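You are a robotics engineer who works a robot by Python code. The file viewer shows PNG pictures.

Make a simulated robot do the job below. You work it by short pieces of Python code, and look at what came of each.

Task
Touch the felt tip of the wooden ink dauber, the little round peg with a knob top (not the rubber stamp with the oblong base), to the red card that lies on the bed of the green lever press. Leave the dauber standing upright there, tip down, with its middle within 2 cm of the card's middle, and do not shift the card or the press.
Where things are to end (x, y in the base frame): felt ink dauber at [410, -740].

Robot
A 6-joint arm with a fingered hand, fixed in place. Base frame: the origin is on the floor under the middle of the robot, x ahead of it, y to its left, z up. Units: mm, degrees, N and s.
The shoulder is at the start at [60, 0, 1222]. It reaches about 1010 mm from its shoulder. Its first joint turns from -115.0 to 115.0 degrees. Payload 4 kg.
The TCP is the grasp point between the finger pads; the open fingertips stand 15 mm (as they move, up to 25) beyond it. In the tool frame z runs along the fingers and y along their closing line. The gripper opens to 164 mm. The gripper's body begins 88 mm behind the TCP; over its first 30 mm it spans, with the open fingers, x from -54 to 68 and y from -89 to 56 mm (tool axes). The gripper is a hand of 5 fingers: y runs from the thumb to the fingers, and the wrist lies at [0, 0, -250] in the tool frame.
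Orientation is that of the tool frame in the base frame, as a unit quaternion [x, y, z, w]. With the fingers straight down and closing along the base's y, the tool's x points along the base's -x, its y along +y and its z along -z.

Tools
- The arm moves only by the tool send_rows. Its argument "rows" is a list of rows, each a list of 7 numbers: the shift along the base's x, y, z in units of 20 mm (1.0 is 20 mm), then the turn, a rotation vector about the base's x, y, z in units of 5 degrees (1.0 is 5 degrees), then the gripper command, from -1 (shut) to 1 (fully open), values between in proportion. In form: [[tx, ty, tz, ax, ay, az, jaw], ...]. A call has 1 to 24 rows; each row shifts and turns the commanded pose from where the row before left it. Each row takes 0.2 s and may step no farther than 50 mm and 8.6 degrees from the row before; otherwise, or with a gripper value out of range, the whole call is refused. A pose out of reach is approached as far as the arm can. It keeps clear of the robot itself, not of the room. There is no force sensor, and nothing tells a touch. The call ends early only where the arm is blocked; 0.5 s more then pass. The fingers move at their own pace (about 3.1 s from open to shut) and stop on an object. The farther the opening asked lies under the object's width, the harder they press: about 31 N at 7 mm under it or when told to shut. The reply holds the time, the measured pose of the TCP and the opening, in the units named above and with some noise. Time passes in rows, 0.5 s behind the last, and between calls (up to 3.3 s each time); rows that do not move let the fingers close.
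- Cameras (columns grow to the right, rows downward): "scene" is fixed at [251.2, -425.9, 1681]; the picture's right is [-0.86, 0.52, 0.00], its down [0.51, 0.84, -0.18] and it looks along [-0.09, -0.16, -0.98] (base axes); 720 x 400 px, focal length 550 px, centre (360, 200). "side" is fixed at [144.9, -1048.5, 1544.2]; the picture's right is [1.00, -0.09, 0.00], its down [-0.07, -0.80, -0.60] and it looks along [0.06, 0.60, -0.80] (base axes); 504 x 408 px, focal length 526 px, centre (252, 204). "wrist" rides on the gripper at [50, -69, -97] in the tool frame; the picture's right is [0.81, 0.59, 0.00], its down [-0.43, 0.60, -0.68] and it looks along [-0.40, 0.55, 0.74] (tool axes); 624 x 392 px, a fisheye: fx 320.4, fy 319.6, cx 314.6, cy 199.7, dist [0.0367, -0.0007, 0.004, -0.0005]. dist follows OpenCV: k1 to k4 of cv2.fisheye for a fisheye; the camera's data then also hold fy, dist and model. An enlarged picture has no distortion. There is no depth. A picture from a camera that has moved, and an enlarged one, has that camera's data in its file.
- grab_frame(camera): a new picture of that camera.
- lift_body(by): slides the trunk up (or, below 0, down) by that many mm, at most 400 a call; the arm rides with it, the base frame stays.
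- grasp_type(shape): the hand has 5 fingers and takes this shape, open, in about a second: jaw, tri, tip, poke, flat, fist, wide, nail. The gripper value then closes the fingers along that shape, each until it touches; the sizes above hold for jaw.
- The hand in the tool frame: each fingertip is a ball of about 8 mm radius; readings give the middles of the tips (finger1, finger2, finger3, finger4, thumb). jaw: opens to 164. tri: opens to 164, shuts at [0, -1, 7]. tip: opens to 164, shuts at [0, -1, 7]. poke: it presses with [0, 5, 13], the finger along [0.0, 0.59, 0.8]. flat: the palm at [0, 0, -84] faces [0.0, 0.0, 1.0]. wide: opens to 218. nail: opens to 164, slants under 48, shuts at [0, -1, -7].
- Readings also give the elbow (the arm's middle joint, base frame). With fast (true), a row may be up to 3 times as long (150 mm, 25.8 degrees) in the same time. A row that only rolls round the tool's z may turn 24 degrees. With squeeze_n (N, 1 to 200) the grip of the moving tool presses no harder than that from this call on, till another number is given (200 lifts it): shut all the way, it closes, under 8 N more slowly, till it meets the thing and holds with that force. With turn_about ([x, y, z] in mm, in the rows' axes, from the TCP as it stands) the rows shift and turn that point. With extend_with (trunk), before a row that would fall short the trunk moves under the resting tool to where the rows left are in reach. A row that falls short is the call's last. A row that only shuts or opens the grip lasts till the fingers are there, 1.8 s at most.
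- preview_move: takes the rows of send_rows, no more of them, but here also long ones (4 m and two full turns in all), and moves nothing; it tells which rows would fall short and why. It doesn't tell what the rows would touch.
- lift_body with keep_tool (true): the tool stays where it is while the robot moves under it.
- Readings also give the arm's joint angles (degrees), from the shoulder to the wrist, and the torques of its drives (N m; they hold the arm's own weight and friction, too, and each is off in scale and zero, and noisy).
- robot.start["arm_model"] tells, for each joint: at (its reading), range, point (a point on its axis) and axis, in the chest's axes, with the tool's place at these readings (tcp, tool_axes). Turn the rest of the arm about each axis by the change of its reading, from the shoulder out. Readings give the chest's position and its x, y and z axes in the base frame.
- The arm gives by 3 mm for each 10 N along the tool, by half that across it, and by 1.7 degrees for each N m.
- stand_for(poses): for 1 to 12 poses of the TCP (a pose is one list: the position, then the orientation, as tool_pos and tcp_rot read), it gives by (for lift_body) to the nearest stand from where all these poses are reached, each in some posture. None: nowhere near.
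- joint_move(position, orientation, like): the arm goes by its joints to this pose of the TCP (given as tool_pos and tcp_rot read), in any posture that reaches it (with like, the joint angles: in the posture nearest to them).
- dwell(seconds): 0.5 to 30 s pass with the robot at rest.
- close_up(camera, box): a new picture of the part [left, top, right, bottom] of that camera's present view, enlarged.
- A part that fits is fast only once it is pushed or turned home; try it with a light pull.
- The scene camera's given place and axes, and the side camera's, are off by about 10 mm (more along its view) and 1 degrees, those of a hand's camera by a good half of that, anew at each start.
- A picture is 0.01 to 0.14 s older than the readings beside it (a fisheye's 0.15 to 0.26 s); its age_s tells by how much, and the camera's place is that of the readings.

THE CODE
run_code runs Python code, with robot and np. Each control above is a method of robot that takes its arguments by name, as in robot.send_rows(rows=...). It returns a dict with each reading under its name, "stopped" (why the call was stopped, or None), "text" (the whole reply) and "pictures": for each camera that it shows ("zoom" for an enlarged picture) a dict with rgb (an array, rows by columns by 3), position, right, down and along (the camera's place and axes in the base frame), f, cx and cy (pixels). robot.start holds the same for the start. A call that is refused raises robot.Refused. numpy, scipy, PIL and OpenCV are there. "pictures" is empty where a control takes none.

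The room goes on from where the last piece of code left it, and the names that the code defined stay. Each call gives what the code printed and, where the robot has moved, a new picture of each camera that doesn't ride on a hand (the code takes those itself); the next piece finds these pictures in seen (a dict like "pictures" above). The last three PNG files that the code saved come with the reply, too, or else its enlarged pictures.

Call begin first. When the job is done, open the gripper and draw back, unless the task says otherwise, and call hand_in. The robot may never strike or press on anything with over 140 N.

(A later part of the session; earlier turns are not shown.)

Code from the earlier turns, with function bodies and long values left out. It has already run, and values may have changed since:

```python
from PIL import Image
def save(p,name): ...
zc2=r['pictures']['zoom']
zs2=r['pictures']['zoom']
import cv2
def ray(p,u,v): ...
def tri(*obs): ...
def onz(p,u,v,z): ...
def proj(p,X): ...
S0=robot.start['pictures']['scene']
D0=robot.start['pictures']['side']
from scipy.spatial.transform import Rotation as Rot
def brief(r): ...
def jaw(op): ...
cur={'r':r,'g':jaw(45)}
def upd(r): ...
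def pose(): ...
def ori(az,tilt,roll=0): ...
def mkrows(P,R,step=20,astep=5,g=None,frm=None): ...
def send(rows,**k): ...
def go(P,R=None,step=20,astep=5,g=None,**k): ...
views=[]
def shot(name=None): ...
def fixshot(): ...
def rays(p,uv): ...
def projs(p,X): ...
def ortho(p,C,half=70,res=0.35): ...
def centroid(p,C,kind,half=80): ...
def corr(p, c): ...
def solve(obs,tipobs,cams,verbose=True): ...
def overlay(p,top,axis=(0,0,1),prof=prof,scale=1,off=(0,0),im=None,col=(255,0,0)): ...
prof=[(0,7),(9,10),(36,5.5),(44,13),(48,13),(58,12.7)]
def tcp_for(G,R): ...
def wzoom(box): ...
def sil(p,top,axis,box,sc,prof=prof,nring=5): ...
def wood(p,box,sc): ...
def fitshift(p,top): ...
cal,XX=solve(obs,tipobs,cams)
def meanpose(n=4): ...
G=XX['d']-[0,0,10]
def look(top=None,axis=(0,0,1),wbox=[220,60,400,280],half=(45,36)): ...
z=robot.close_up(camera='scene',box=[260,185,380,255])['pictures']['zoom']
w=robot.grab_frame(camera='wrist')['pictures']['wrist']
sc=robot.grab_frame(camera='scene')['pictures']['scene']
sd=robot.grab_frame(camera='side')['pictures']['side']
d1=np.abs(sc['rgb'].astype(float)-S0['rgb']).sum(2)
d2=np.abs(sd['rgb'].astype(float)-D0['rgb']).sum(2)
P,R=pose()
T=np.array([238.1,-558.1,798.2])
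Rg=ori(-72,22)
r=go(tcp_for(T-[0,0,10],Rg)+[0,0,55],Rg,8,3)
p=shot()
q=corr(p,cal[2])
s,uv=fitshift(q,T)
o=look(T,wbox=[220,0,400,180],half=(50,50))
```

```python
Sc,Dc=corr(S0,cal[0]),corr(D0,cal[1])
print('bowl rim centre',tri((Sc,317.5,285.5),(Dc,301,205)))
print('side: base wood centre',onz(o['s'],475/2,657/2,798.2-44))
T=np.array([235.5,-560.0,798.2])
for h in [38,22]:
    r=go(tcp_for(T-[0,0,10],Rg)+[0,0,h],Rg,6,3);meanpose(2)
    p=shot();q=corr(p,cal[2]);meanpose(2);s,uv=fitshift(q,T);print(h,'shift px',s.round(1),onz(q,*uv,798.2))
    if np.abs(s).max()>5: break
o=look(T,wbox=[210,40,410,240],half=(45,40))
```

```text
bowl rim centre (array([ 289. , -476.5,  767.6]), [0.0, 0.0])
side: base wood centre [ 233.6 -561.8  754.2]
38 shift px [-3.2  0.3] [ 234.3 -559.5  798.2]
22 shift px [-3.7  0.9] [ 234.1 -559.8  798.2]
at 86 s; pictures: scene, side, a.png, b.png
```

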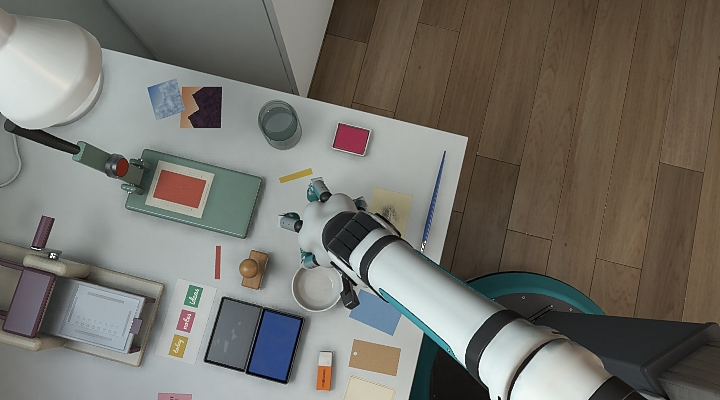

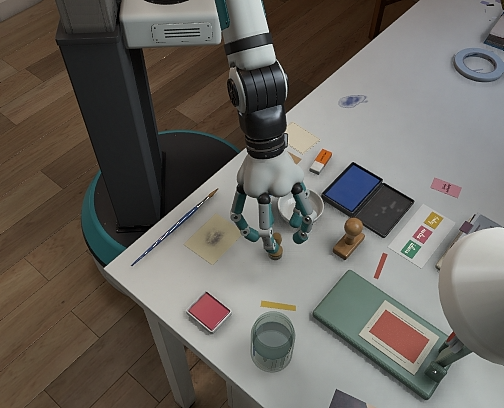

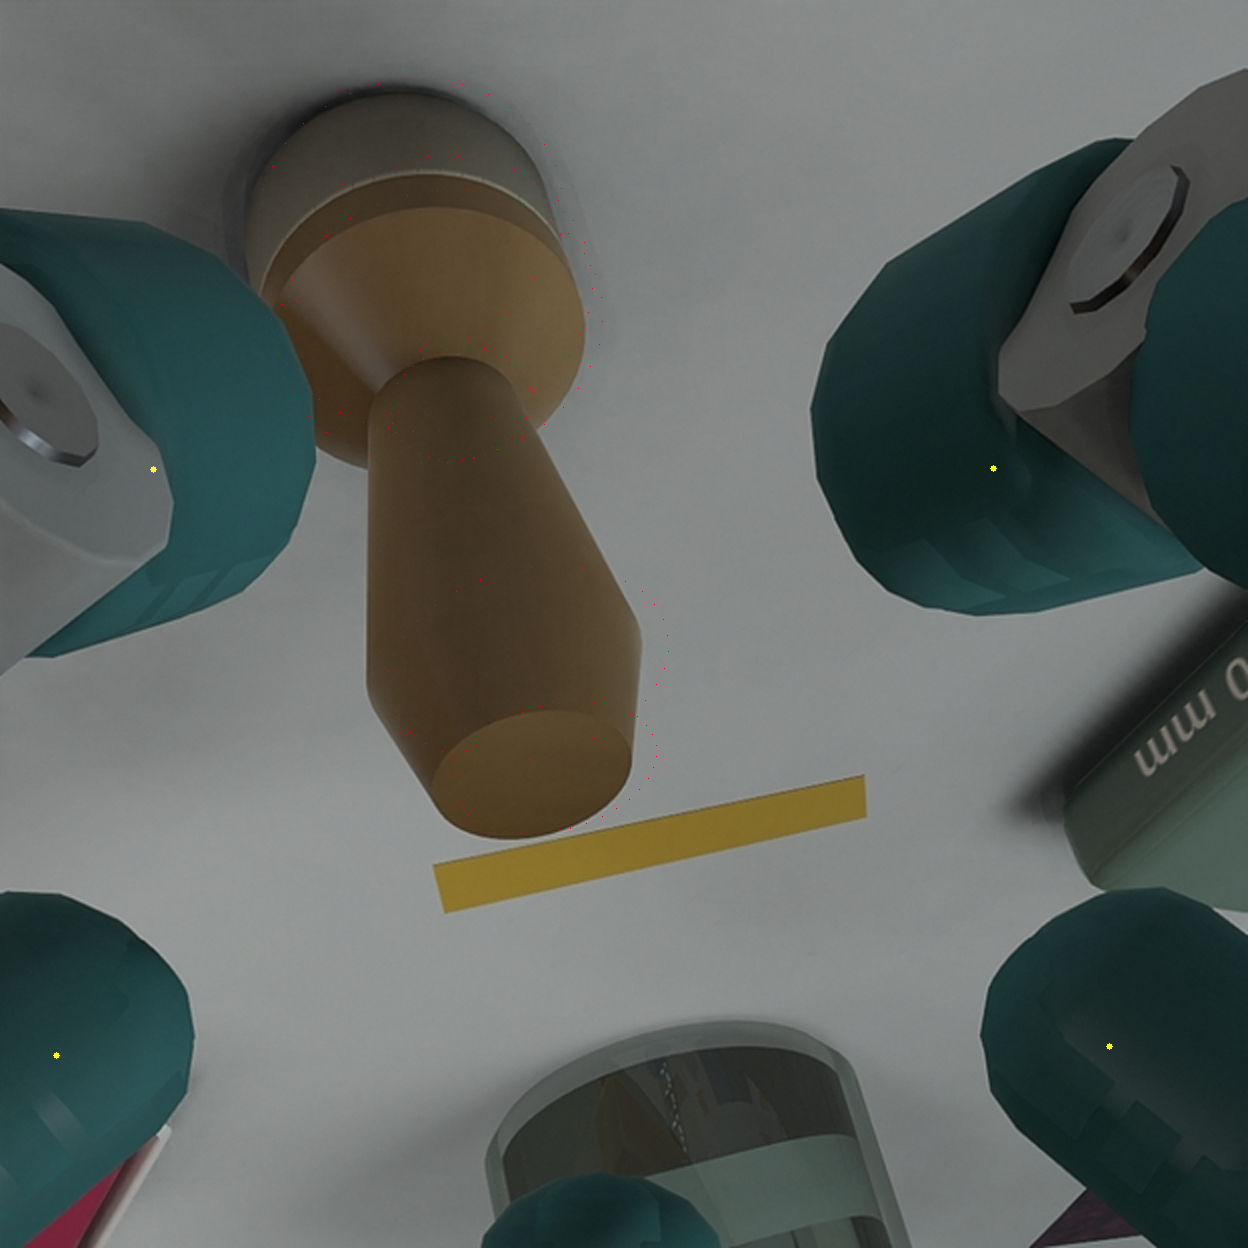

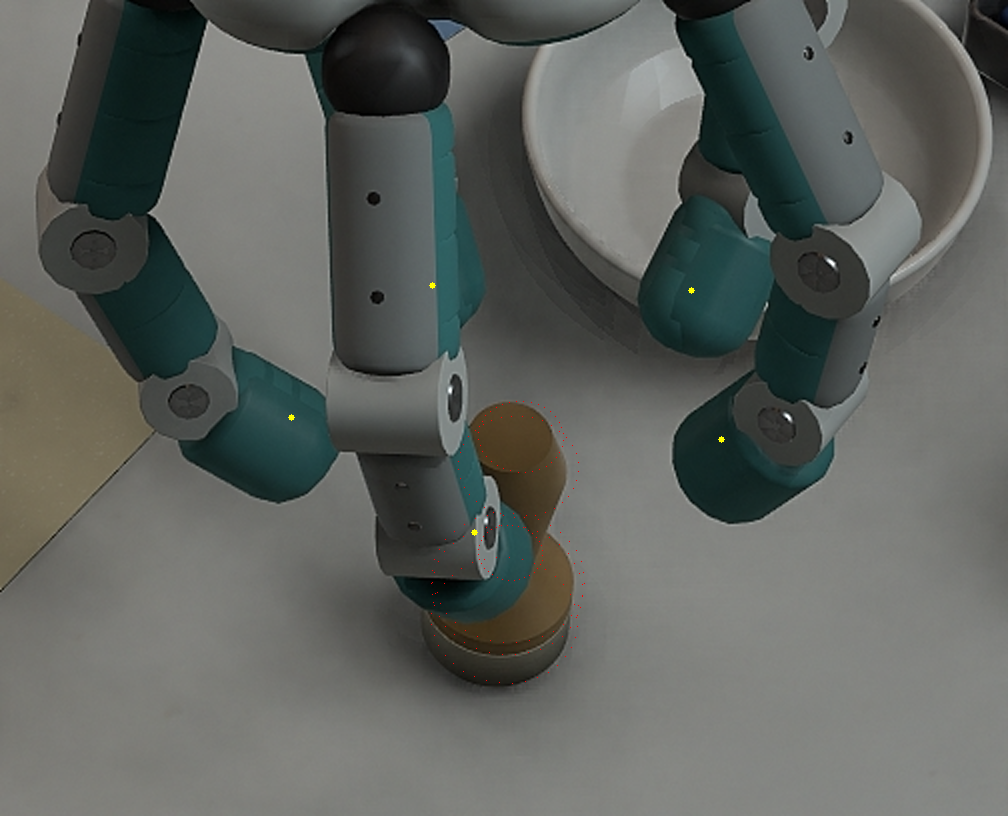

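```python
T=np.array([234.0,-560.2,798.2]);G=T-[0,0,9.5]
meanpose();r=go(tcp_for(G,Rg),Rg,5,3);P,R=meanpose();print('err',P-tcp_for(G,Rg),np.degrees((R*Rg.inv()).as_rotvec()))
p=shot();q=corr(p,cal[2]);s,uv=fitshift(q,T);print('shift px',s.round(1),onz(q,*uv,798.2))
if np.abs(s).max()<6:
    r=send([[0,0,0,0,0,0,jaw(34)]]*2);P,R=meanpose();print(cur['r']['opening'],cur['r']['fingertips']);print('err',P-tcp_for(G,Rg))
o=look(T,wbox=[210,40,410,240],half=(45,40))
```

```text
err [ 0.07743872  0.28423173 -1.45169505] [ 0.25090018 -0.25561975 -0.36115787]
shift px [ 2.6 -0.2] [ 234.8 -560.7  798.2]
32.8 [[23.9, -8.0, 7.6], [15.2, 20.7, 6.8], [-14.7, 20.8, 7.3], [-24.2, -7.9, 7.2], [0.1, -25.4, 6.4]]
err [ 0.07743872  0.25923173 -1.45169505]
at 96 s; pictures: scene, side, a.png, b.png
```

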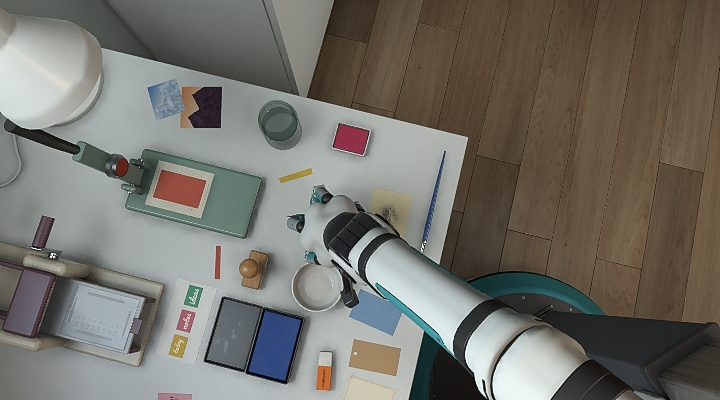

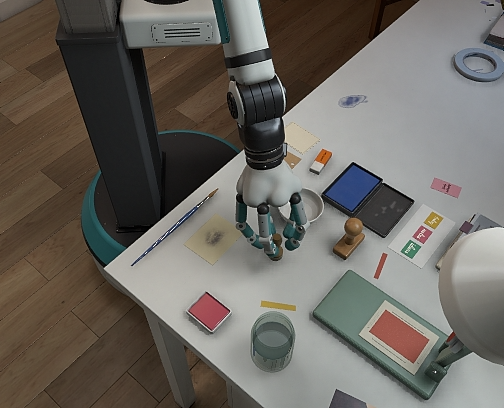

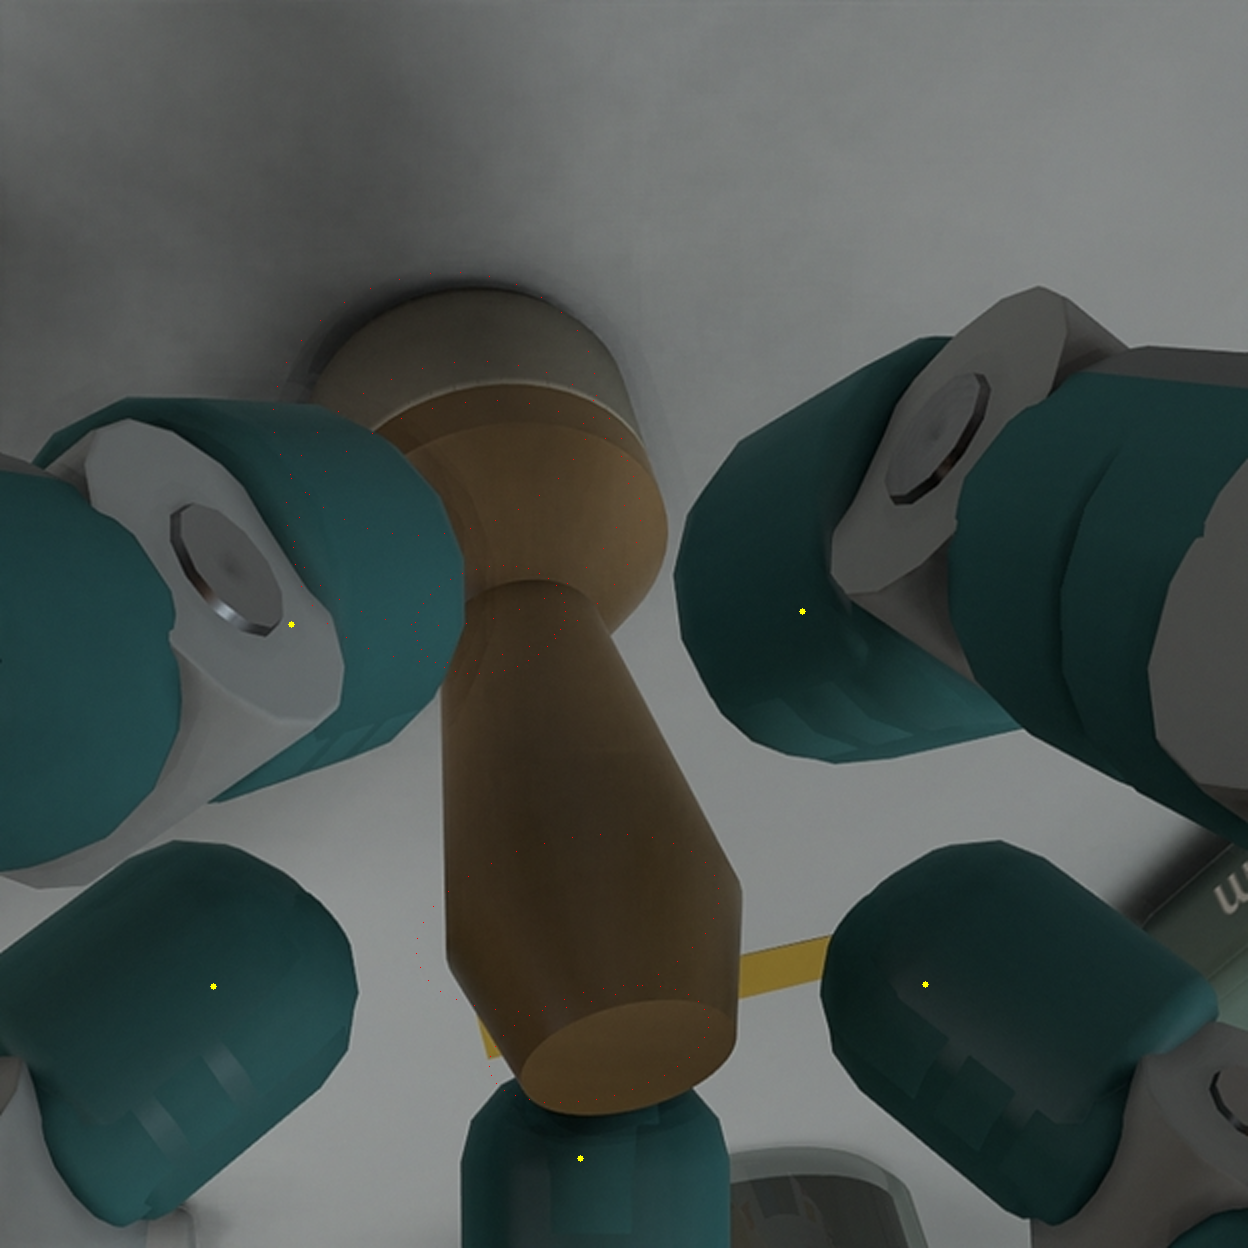

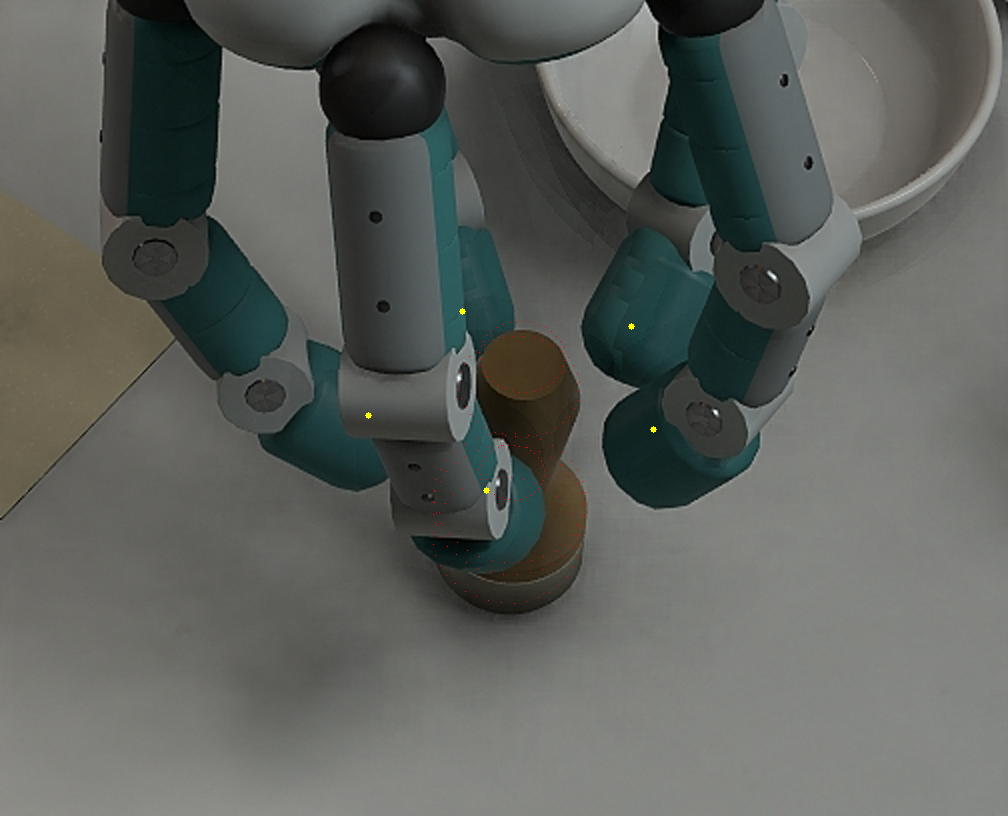

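```python
r=send([[0.2/20,0,3.2/20,0,0,0,jaw(34)]]);brief(r)
r=send([[0,0,0,0,0,0,-1]],squeeze_n=5);print(r['opening'],r['fingertips'])
for i in range(3):
    r=upd(robot.dwell(seconds=1));print(r['opening'],r['fingertips'])
brief(r)
T=np.array([234.5,-560.5,798.2])
o=look(T,wbox=[210,40,410,240],half=(45,40))
```

```text
t 96.9 pos [234.1, -557.1, 797.5] rot [0.971, 0.149, 0.032, 0.186] open 32.8 stopped None 
 tips [[23.9, -8.0, 7.6], [15.2, 20.7, 6.8], [-14.7, 20.8, 7.3], [-24.2, -7.9, 7.2], [0.1, -25.4, 6.4]] 
 q [72.8, 30.5, 0.0, 111.9, 1.4, 15.7, -1.6]
13.3 [[14.5, -4.1, 7.3], [9.5, 13.0, 7.1], [-10.4, 13.1, 7.0], [-15.1, -5.2, 6.2], [0.0, -15.1, 6.5]]
13.5 [[14.5, -4.1, 7.3], [9.5, 13.0, 7.1], [-10.4, 13.1, 7.0], [-15.1, -5.2, 6.2], [0.0, -15.1, 6.5]]
13.5 [[14.5, -4.1, 7.3], [9.5, 13.0, 7.1], [-10.4, 13.1, 7.0], [-15.1, -5.2, 6.2], [0.0, -15.1, 6.5]]
13.4 [[14.0, -5.4, 6.6], [9.5, 13.0, 7.1], [-10.4, 13.1, 7.0], [-15.1, -5.2, 6.2], [0.0, -15.1, 6.5]]
t 101.3 pos [234.1, -557.0, 797.5] rot [0.97, 0.15, 0.032, 0.186] open 13.4 stopped None 
 tips [[14.0, -5.4, 6.6], [9.5, 13.0, 7.1], [-10.4, 13.1, 7.0], [-15.1, -5.2, 6.2], [0.0, -15.1, 6.5]] 
 q [72.8, 30.5, 0.0, 111.9, 1.4, 15.7, -1.6]
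at 101 s; pictures: scene, side, a.png, b.png
```

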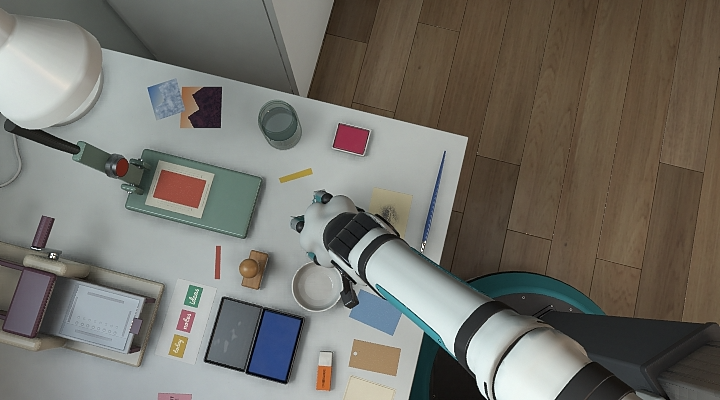

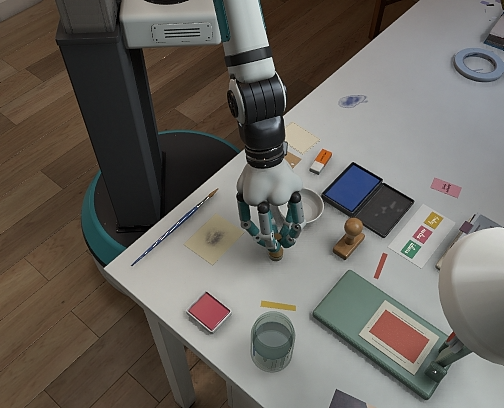

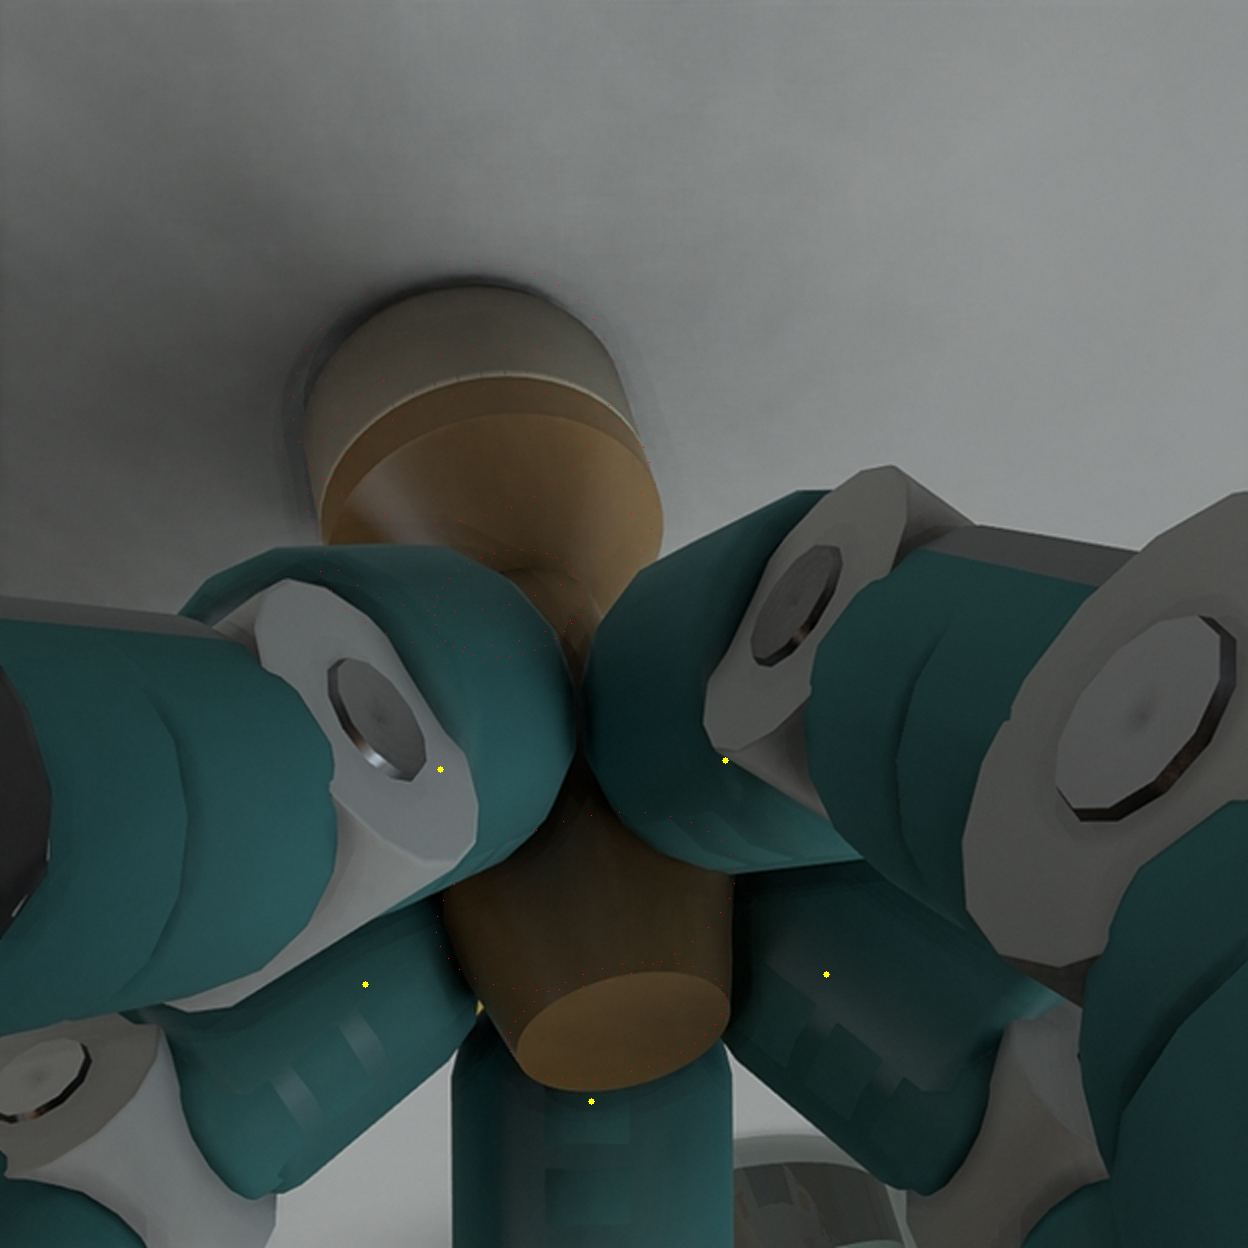

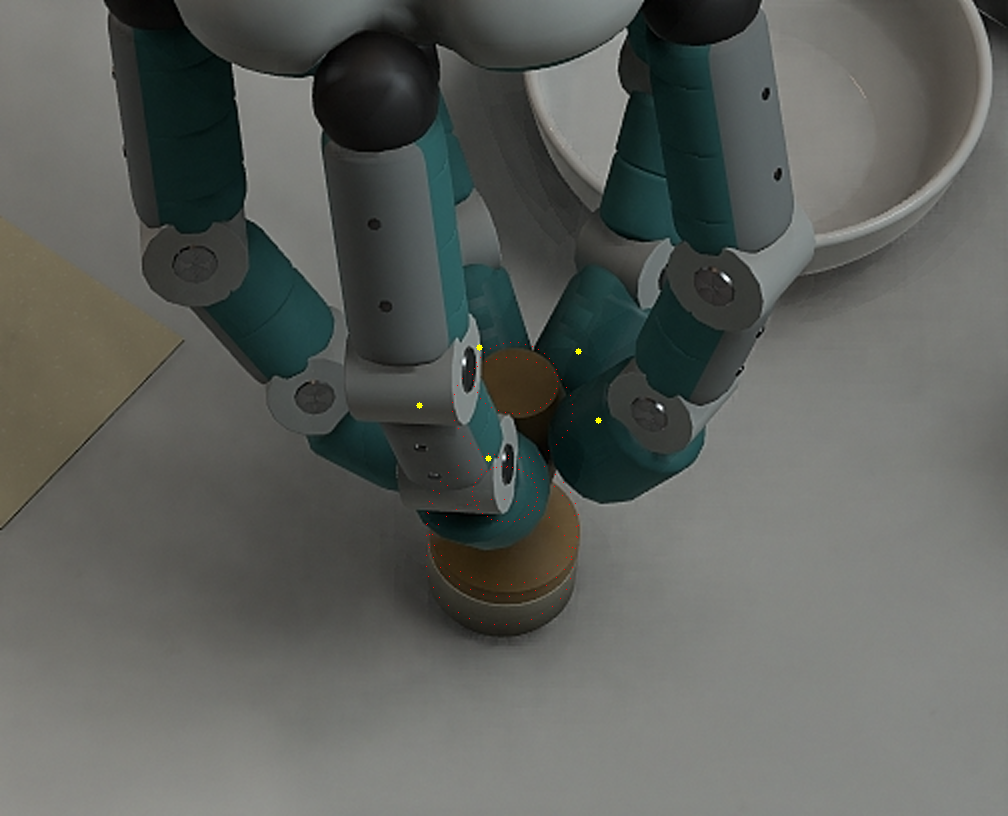

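```python
P0,R0=pose();Tin=R0.inv().apply(T-P0);Ain=R0.inv().apply([0,0,1]);o0=o
r=send([[0,0,3/20,0,0,0,-1]]*5);r=upd(robot.dwell(seconds=1));brief(r)
P,R=pose();o=look(P+R.apply(Tin),R.apply(Ain),wbox=[210,40,410,240],half=(45,40))
```

```text
t 103.6 pos [234.4, -558.0, 810.9] rot [0.971, 0.15, 0.032, 0.185] open 13.6 stopped None 
 tips [[13.2, -5.3, 6.9], [9.5, 13.0, 7.1], [-9.3, 13.0, 7.3], [-15.1, -5.2, 6.2], [0.0, -15.1, 6.5]] 
 q [72.9, 28.9, 0.0, 111.7, 1.4, 17.6, -1.7]
at 104 s; pictures: scene, side, a.png, b.png
```

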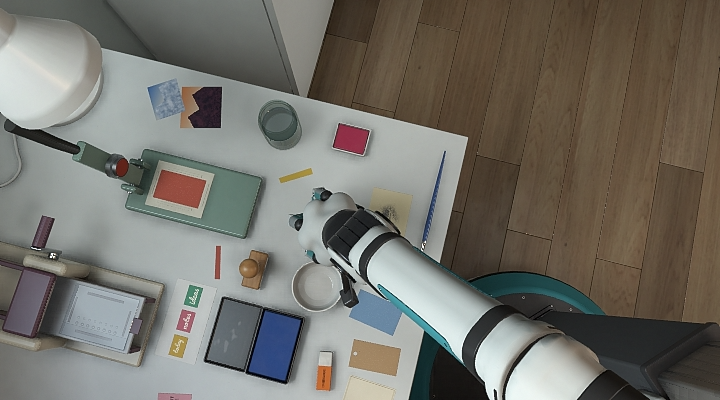

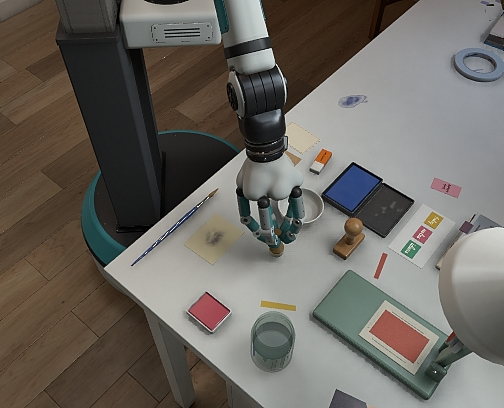

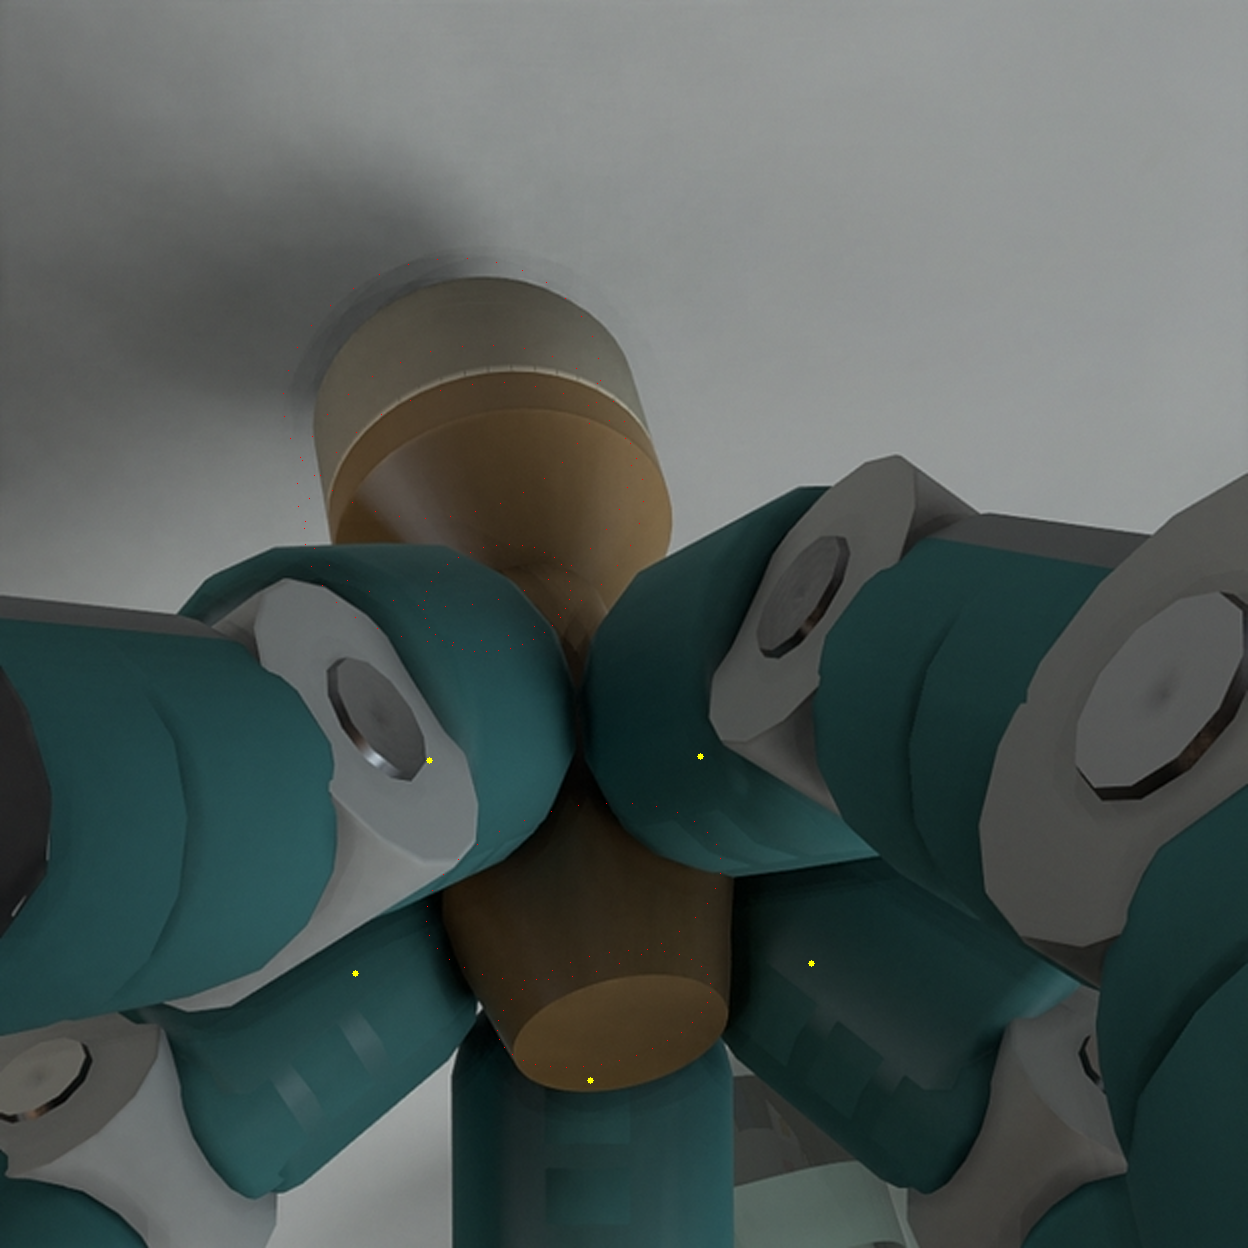

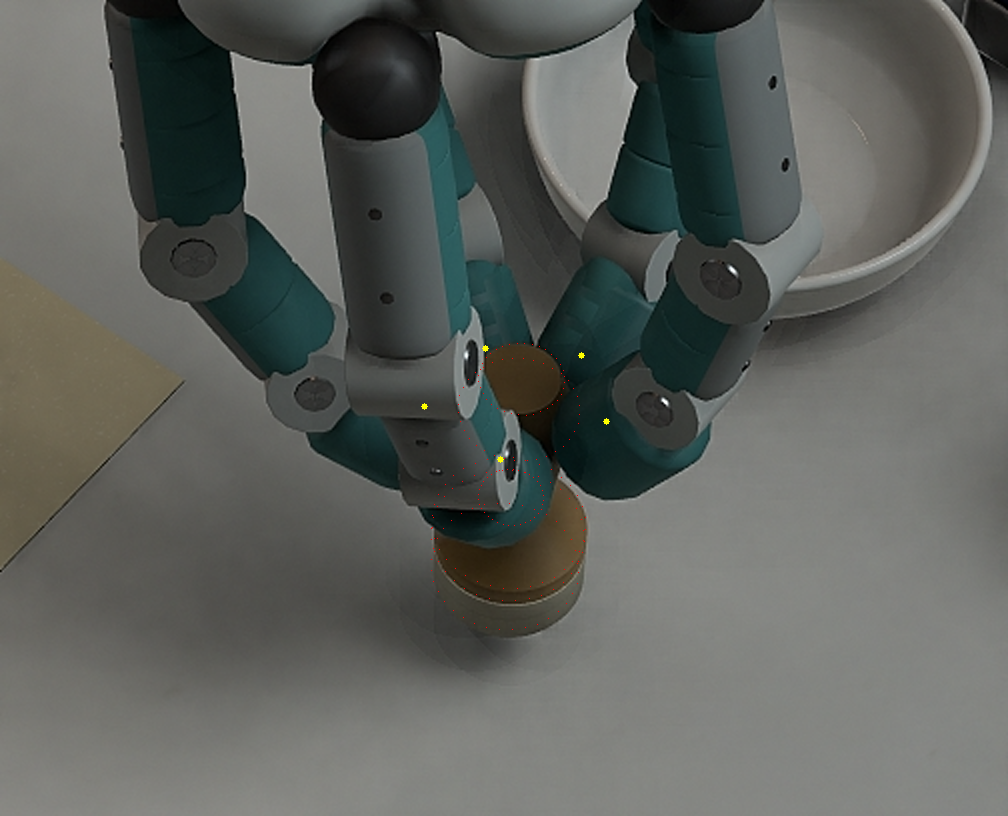

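```python
zc2c,zs2c=corr(zc2,cal[0]),corr(zs2,cal[1])
CC=[]
for a,b in [((230,108),(255,336)),((429,158),(76,206)),((392,283),(142,117)),((190,232),(319,239))]:
    X,e=tri((zc2c,*a),(zs2c,*b));CC.append(X);print('card corner',X,e)
print('centre',np.mean(CC,0));print('die',tri((zc2c,54,101),(zs2c,406,226)),'lamp',tri((Sc,42,66),(Dc,508,298)))
P,R=pose();r=go([P[0],P[1],880],Rg,8,3)
Rp=ori(-65,22)
rows=mkrows([372,-690,875],Rp,10,2);print(robot.preview_move(rows=rows)['text'])
r=send(rows);brief(r);p=shot('c.png')
P,R=pose();o=look(P+R.apply(Tin),R.apply(Ain),wbox=[210,40,410,240],half=(70,56))
```

```text
card corner [ 419.2 -780.7  762.4] [0.2, 0.2]
card corner [ 362.9 -724.6  762.4] [0.0, 0.0]
card corner [ 397.5 -689.2  762. ] [0.0, 0.0]
card corner [ 453.9 -745.2  762.9] [0.1, 0.1]
centre [ 408.375 -734.925  762.425]
die (array([ 451. , -777.3,  853.3]), [1.5, 1.5]) lamp (array([ 417.6, -830.7, 1081.9]), [2.5, 2.5])
every row is in reach
fingertips at the last pose, as now bent (base frame): [[382.0, -685.0, 867.0], [385.0, -701.0, 874.0], [368.0, -709.0, 874.0], [356.0, -697.0, 867.0], [365.0, -682.0, 863.0]]
t 110.8 pos [370.4, -691.8, 875.7] rot [0.958, 0.213, 0.042, 0.19] open 13.3 stopped None 
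 tips [[15.3, -4.6, 7.0], [9.5, 13.0, 7.1], [-9.3, 13.0, 7.3], [-15.1, -5.2, 6.2], [0.0, -15.1, 6.5]] 
 q [65.9, 46.7, 0.0, 70.2, 0.4, 40.6, -1.3]
at 112 s; pictures: scene, side, c.png, a.png, b.png
```

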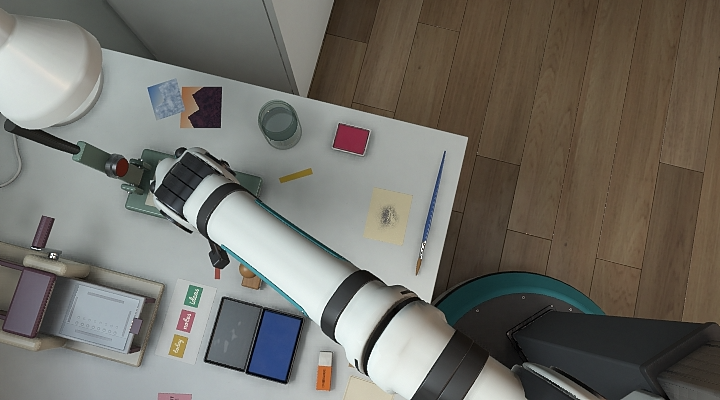

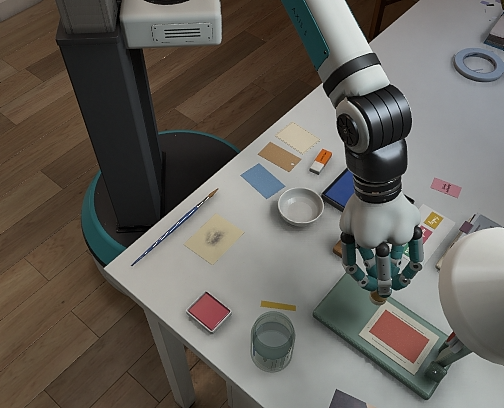

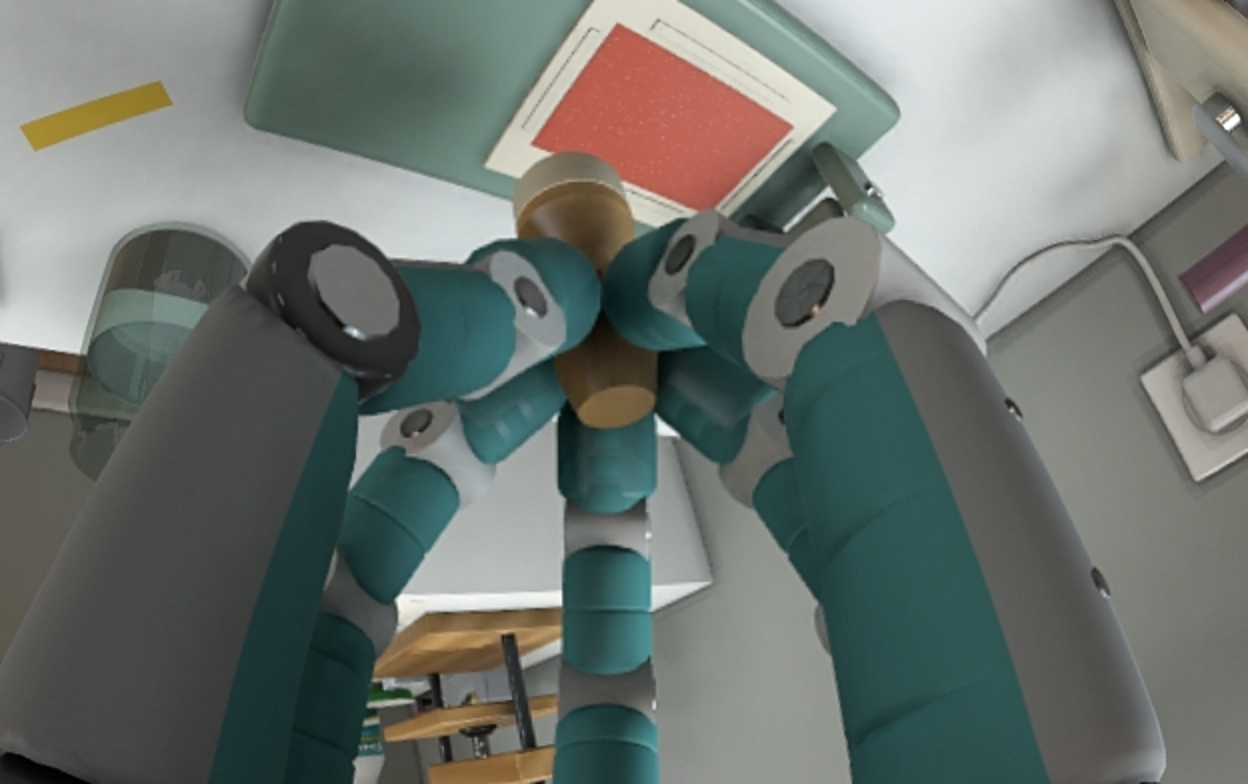

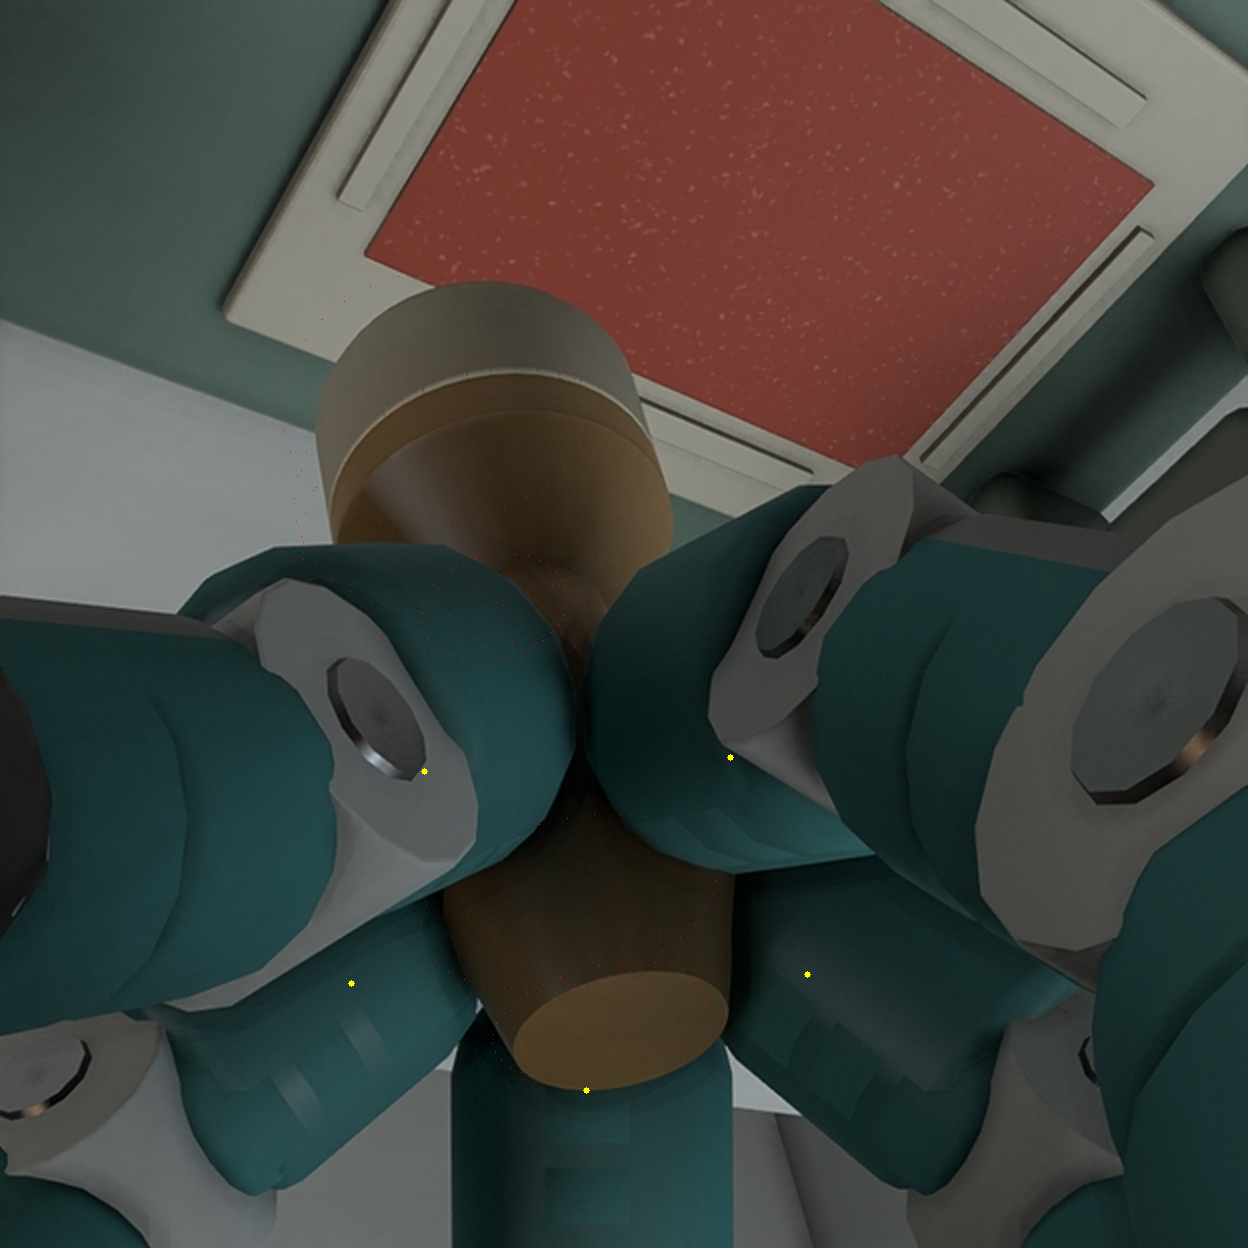

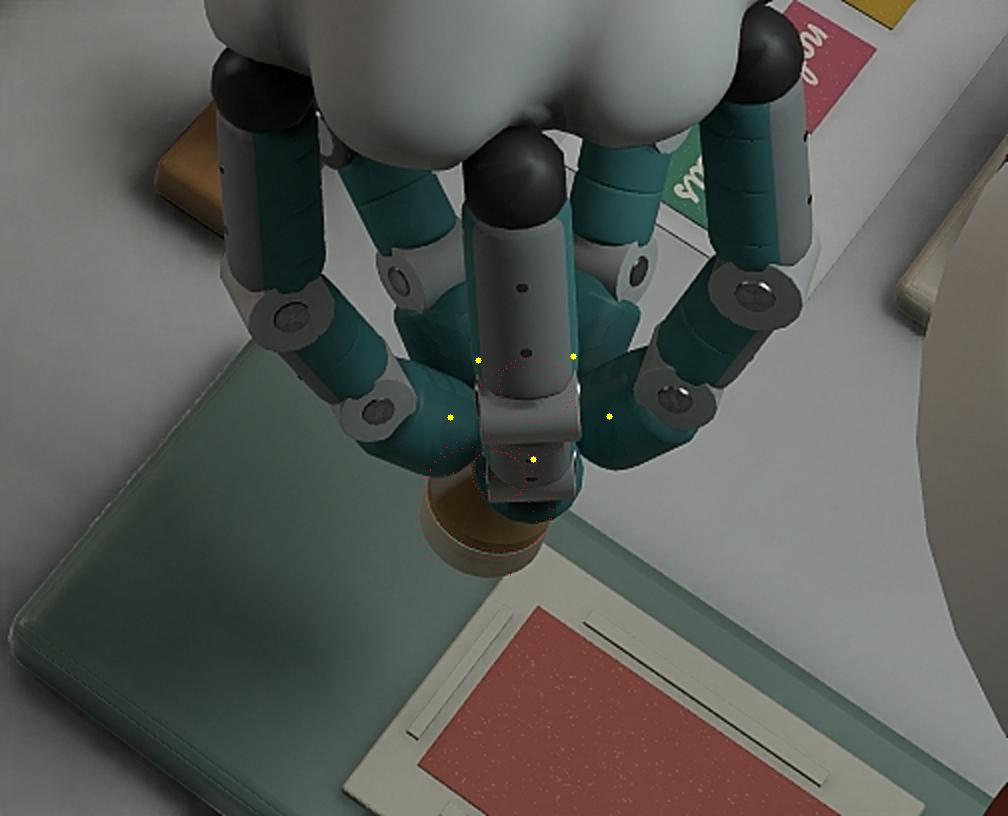

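```python
q=corr(views[-1],cal[2])
for (u,v),X in zip([(532,144),(618,23),(794,126)],CC[1:]):
    print(onz(q,u/2,v/2,762.4),X,tri((q,u/2,v/2),(Dc,*projs(Dc,X)[0])))
Bin=R0.inv().apply(T-[0,0,57.8]-P0)
Rp=Rot.from_euler('z',7,degrees=True)*R0
print('Rp vs ori',np.degrees((Rp*ori(-65,22).inv()).as_rotvec()))
C=np.array([408.3,-735.5,762.4])
Pp=C-Rp.apply(Bin);print(Pp)
r=go([385,-706,Pp[2]+22],Rp,8,2)
rows=mkrows(Pp+[0,0,15],Rp,5,2);print(robot.preview_move(rows=rows)['text'])
r=send(rows);brief(r);p=shot('c.png')
P,R=pose();print('bottom',P+R.apply(Bin),'axis',R.apply(Ain));o=look(P+R.apply(Tin),R.apply(Ain),wbox=[180,0,440,260],half=(70,56))
```

```text
[ 365.5 -723.2  762.4] [ 362.9 -724.6  762.4] (array([ 364.4, -724.1,  760.6]), [1.1, 1.1])
[ 399.9 -688.7  762.4] [ 397.5 -689.2  762. ] (array([ 398.9, -689. ,  761.3]), [1.2, 1.2])
[ 455.2 -744.2  762.4] [ 453.9 -745.2  762.9] (array([ 454.9, -744.6,  761.7]), [0.6, 0.6])
Rp vs ori [ 0.36393583 -0.22848801 -0.3489288 ]
[ 407.47643884 -732.07483621  819.5       ]
every row is in reach
fingertips at the last pose, as now bent (base frame): [[421.0, -725.0, 827.0], [423.0, -742.0, 833.0], [405.0, -750.0, 833.0], [393.0, -737.0, 826.0], [403.0, -722.0, 823.0]]
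t 115.3 pos [407.4, -733.6, 834.7] rot [0.96, 0.209, 0.045, 0.182] open 13.2 stopped None 
 tips [[15.3, -4.6, 7.0], [9.5, 13.0, 7.1], [-9.0, 13.1, 7.0], [-15.1, -5.2, 6.2], [0.0, -15.1, 6.5]] 
 q [64.7, 60.8, 0.0, 50.8, 0.5, 46.8, 0.5]
bottom [ 409.66528377 -735.57785614  777.68792196] axis [-0.00245234 -0.00432357  0.99998765]
at 116 s; pictures: scene, side, c.png, a.png, b.png
```

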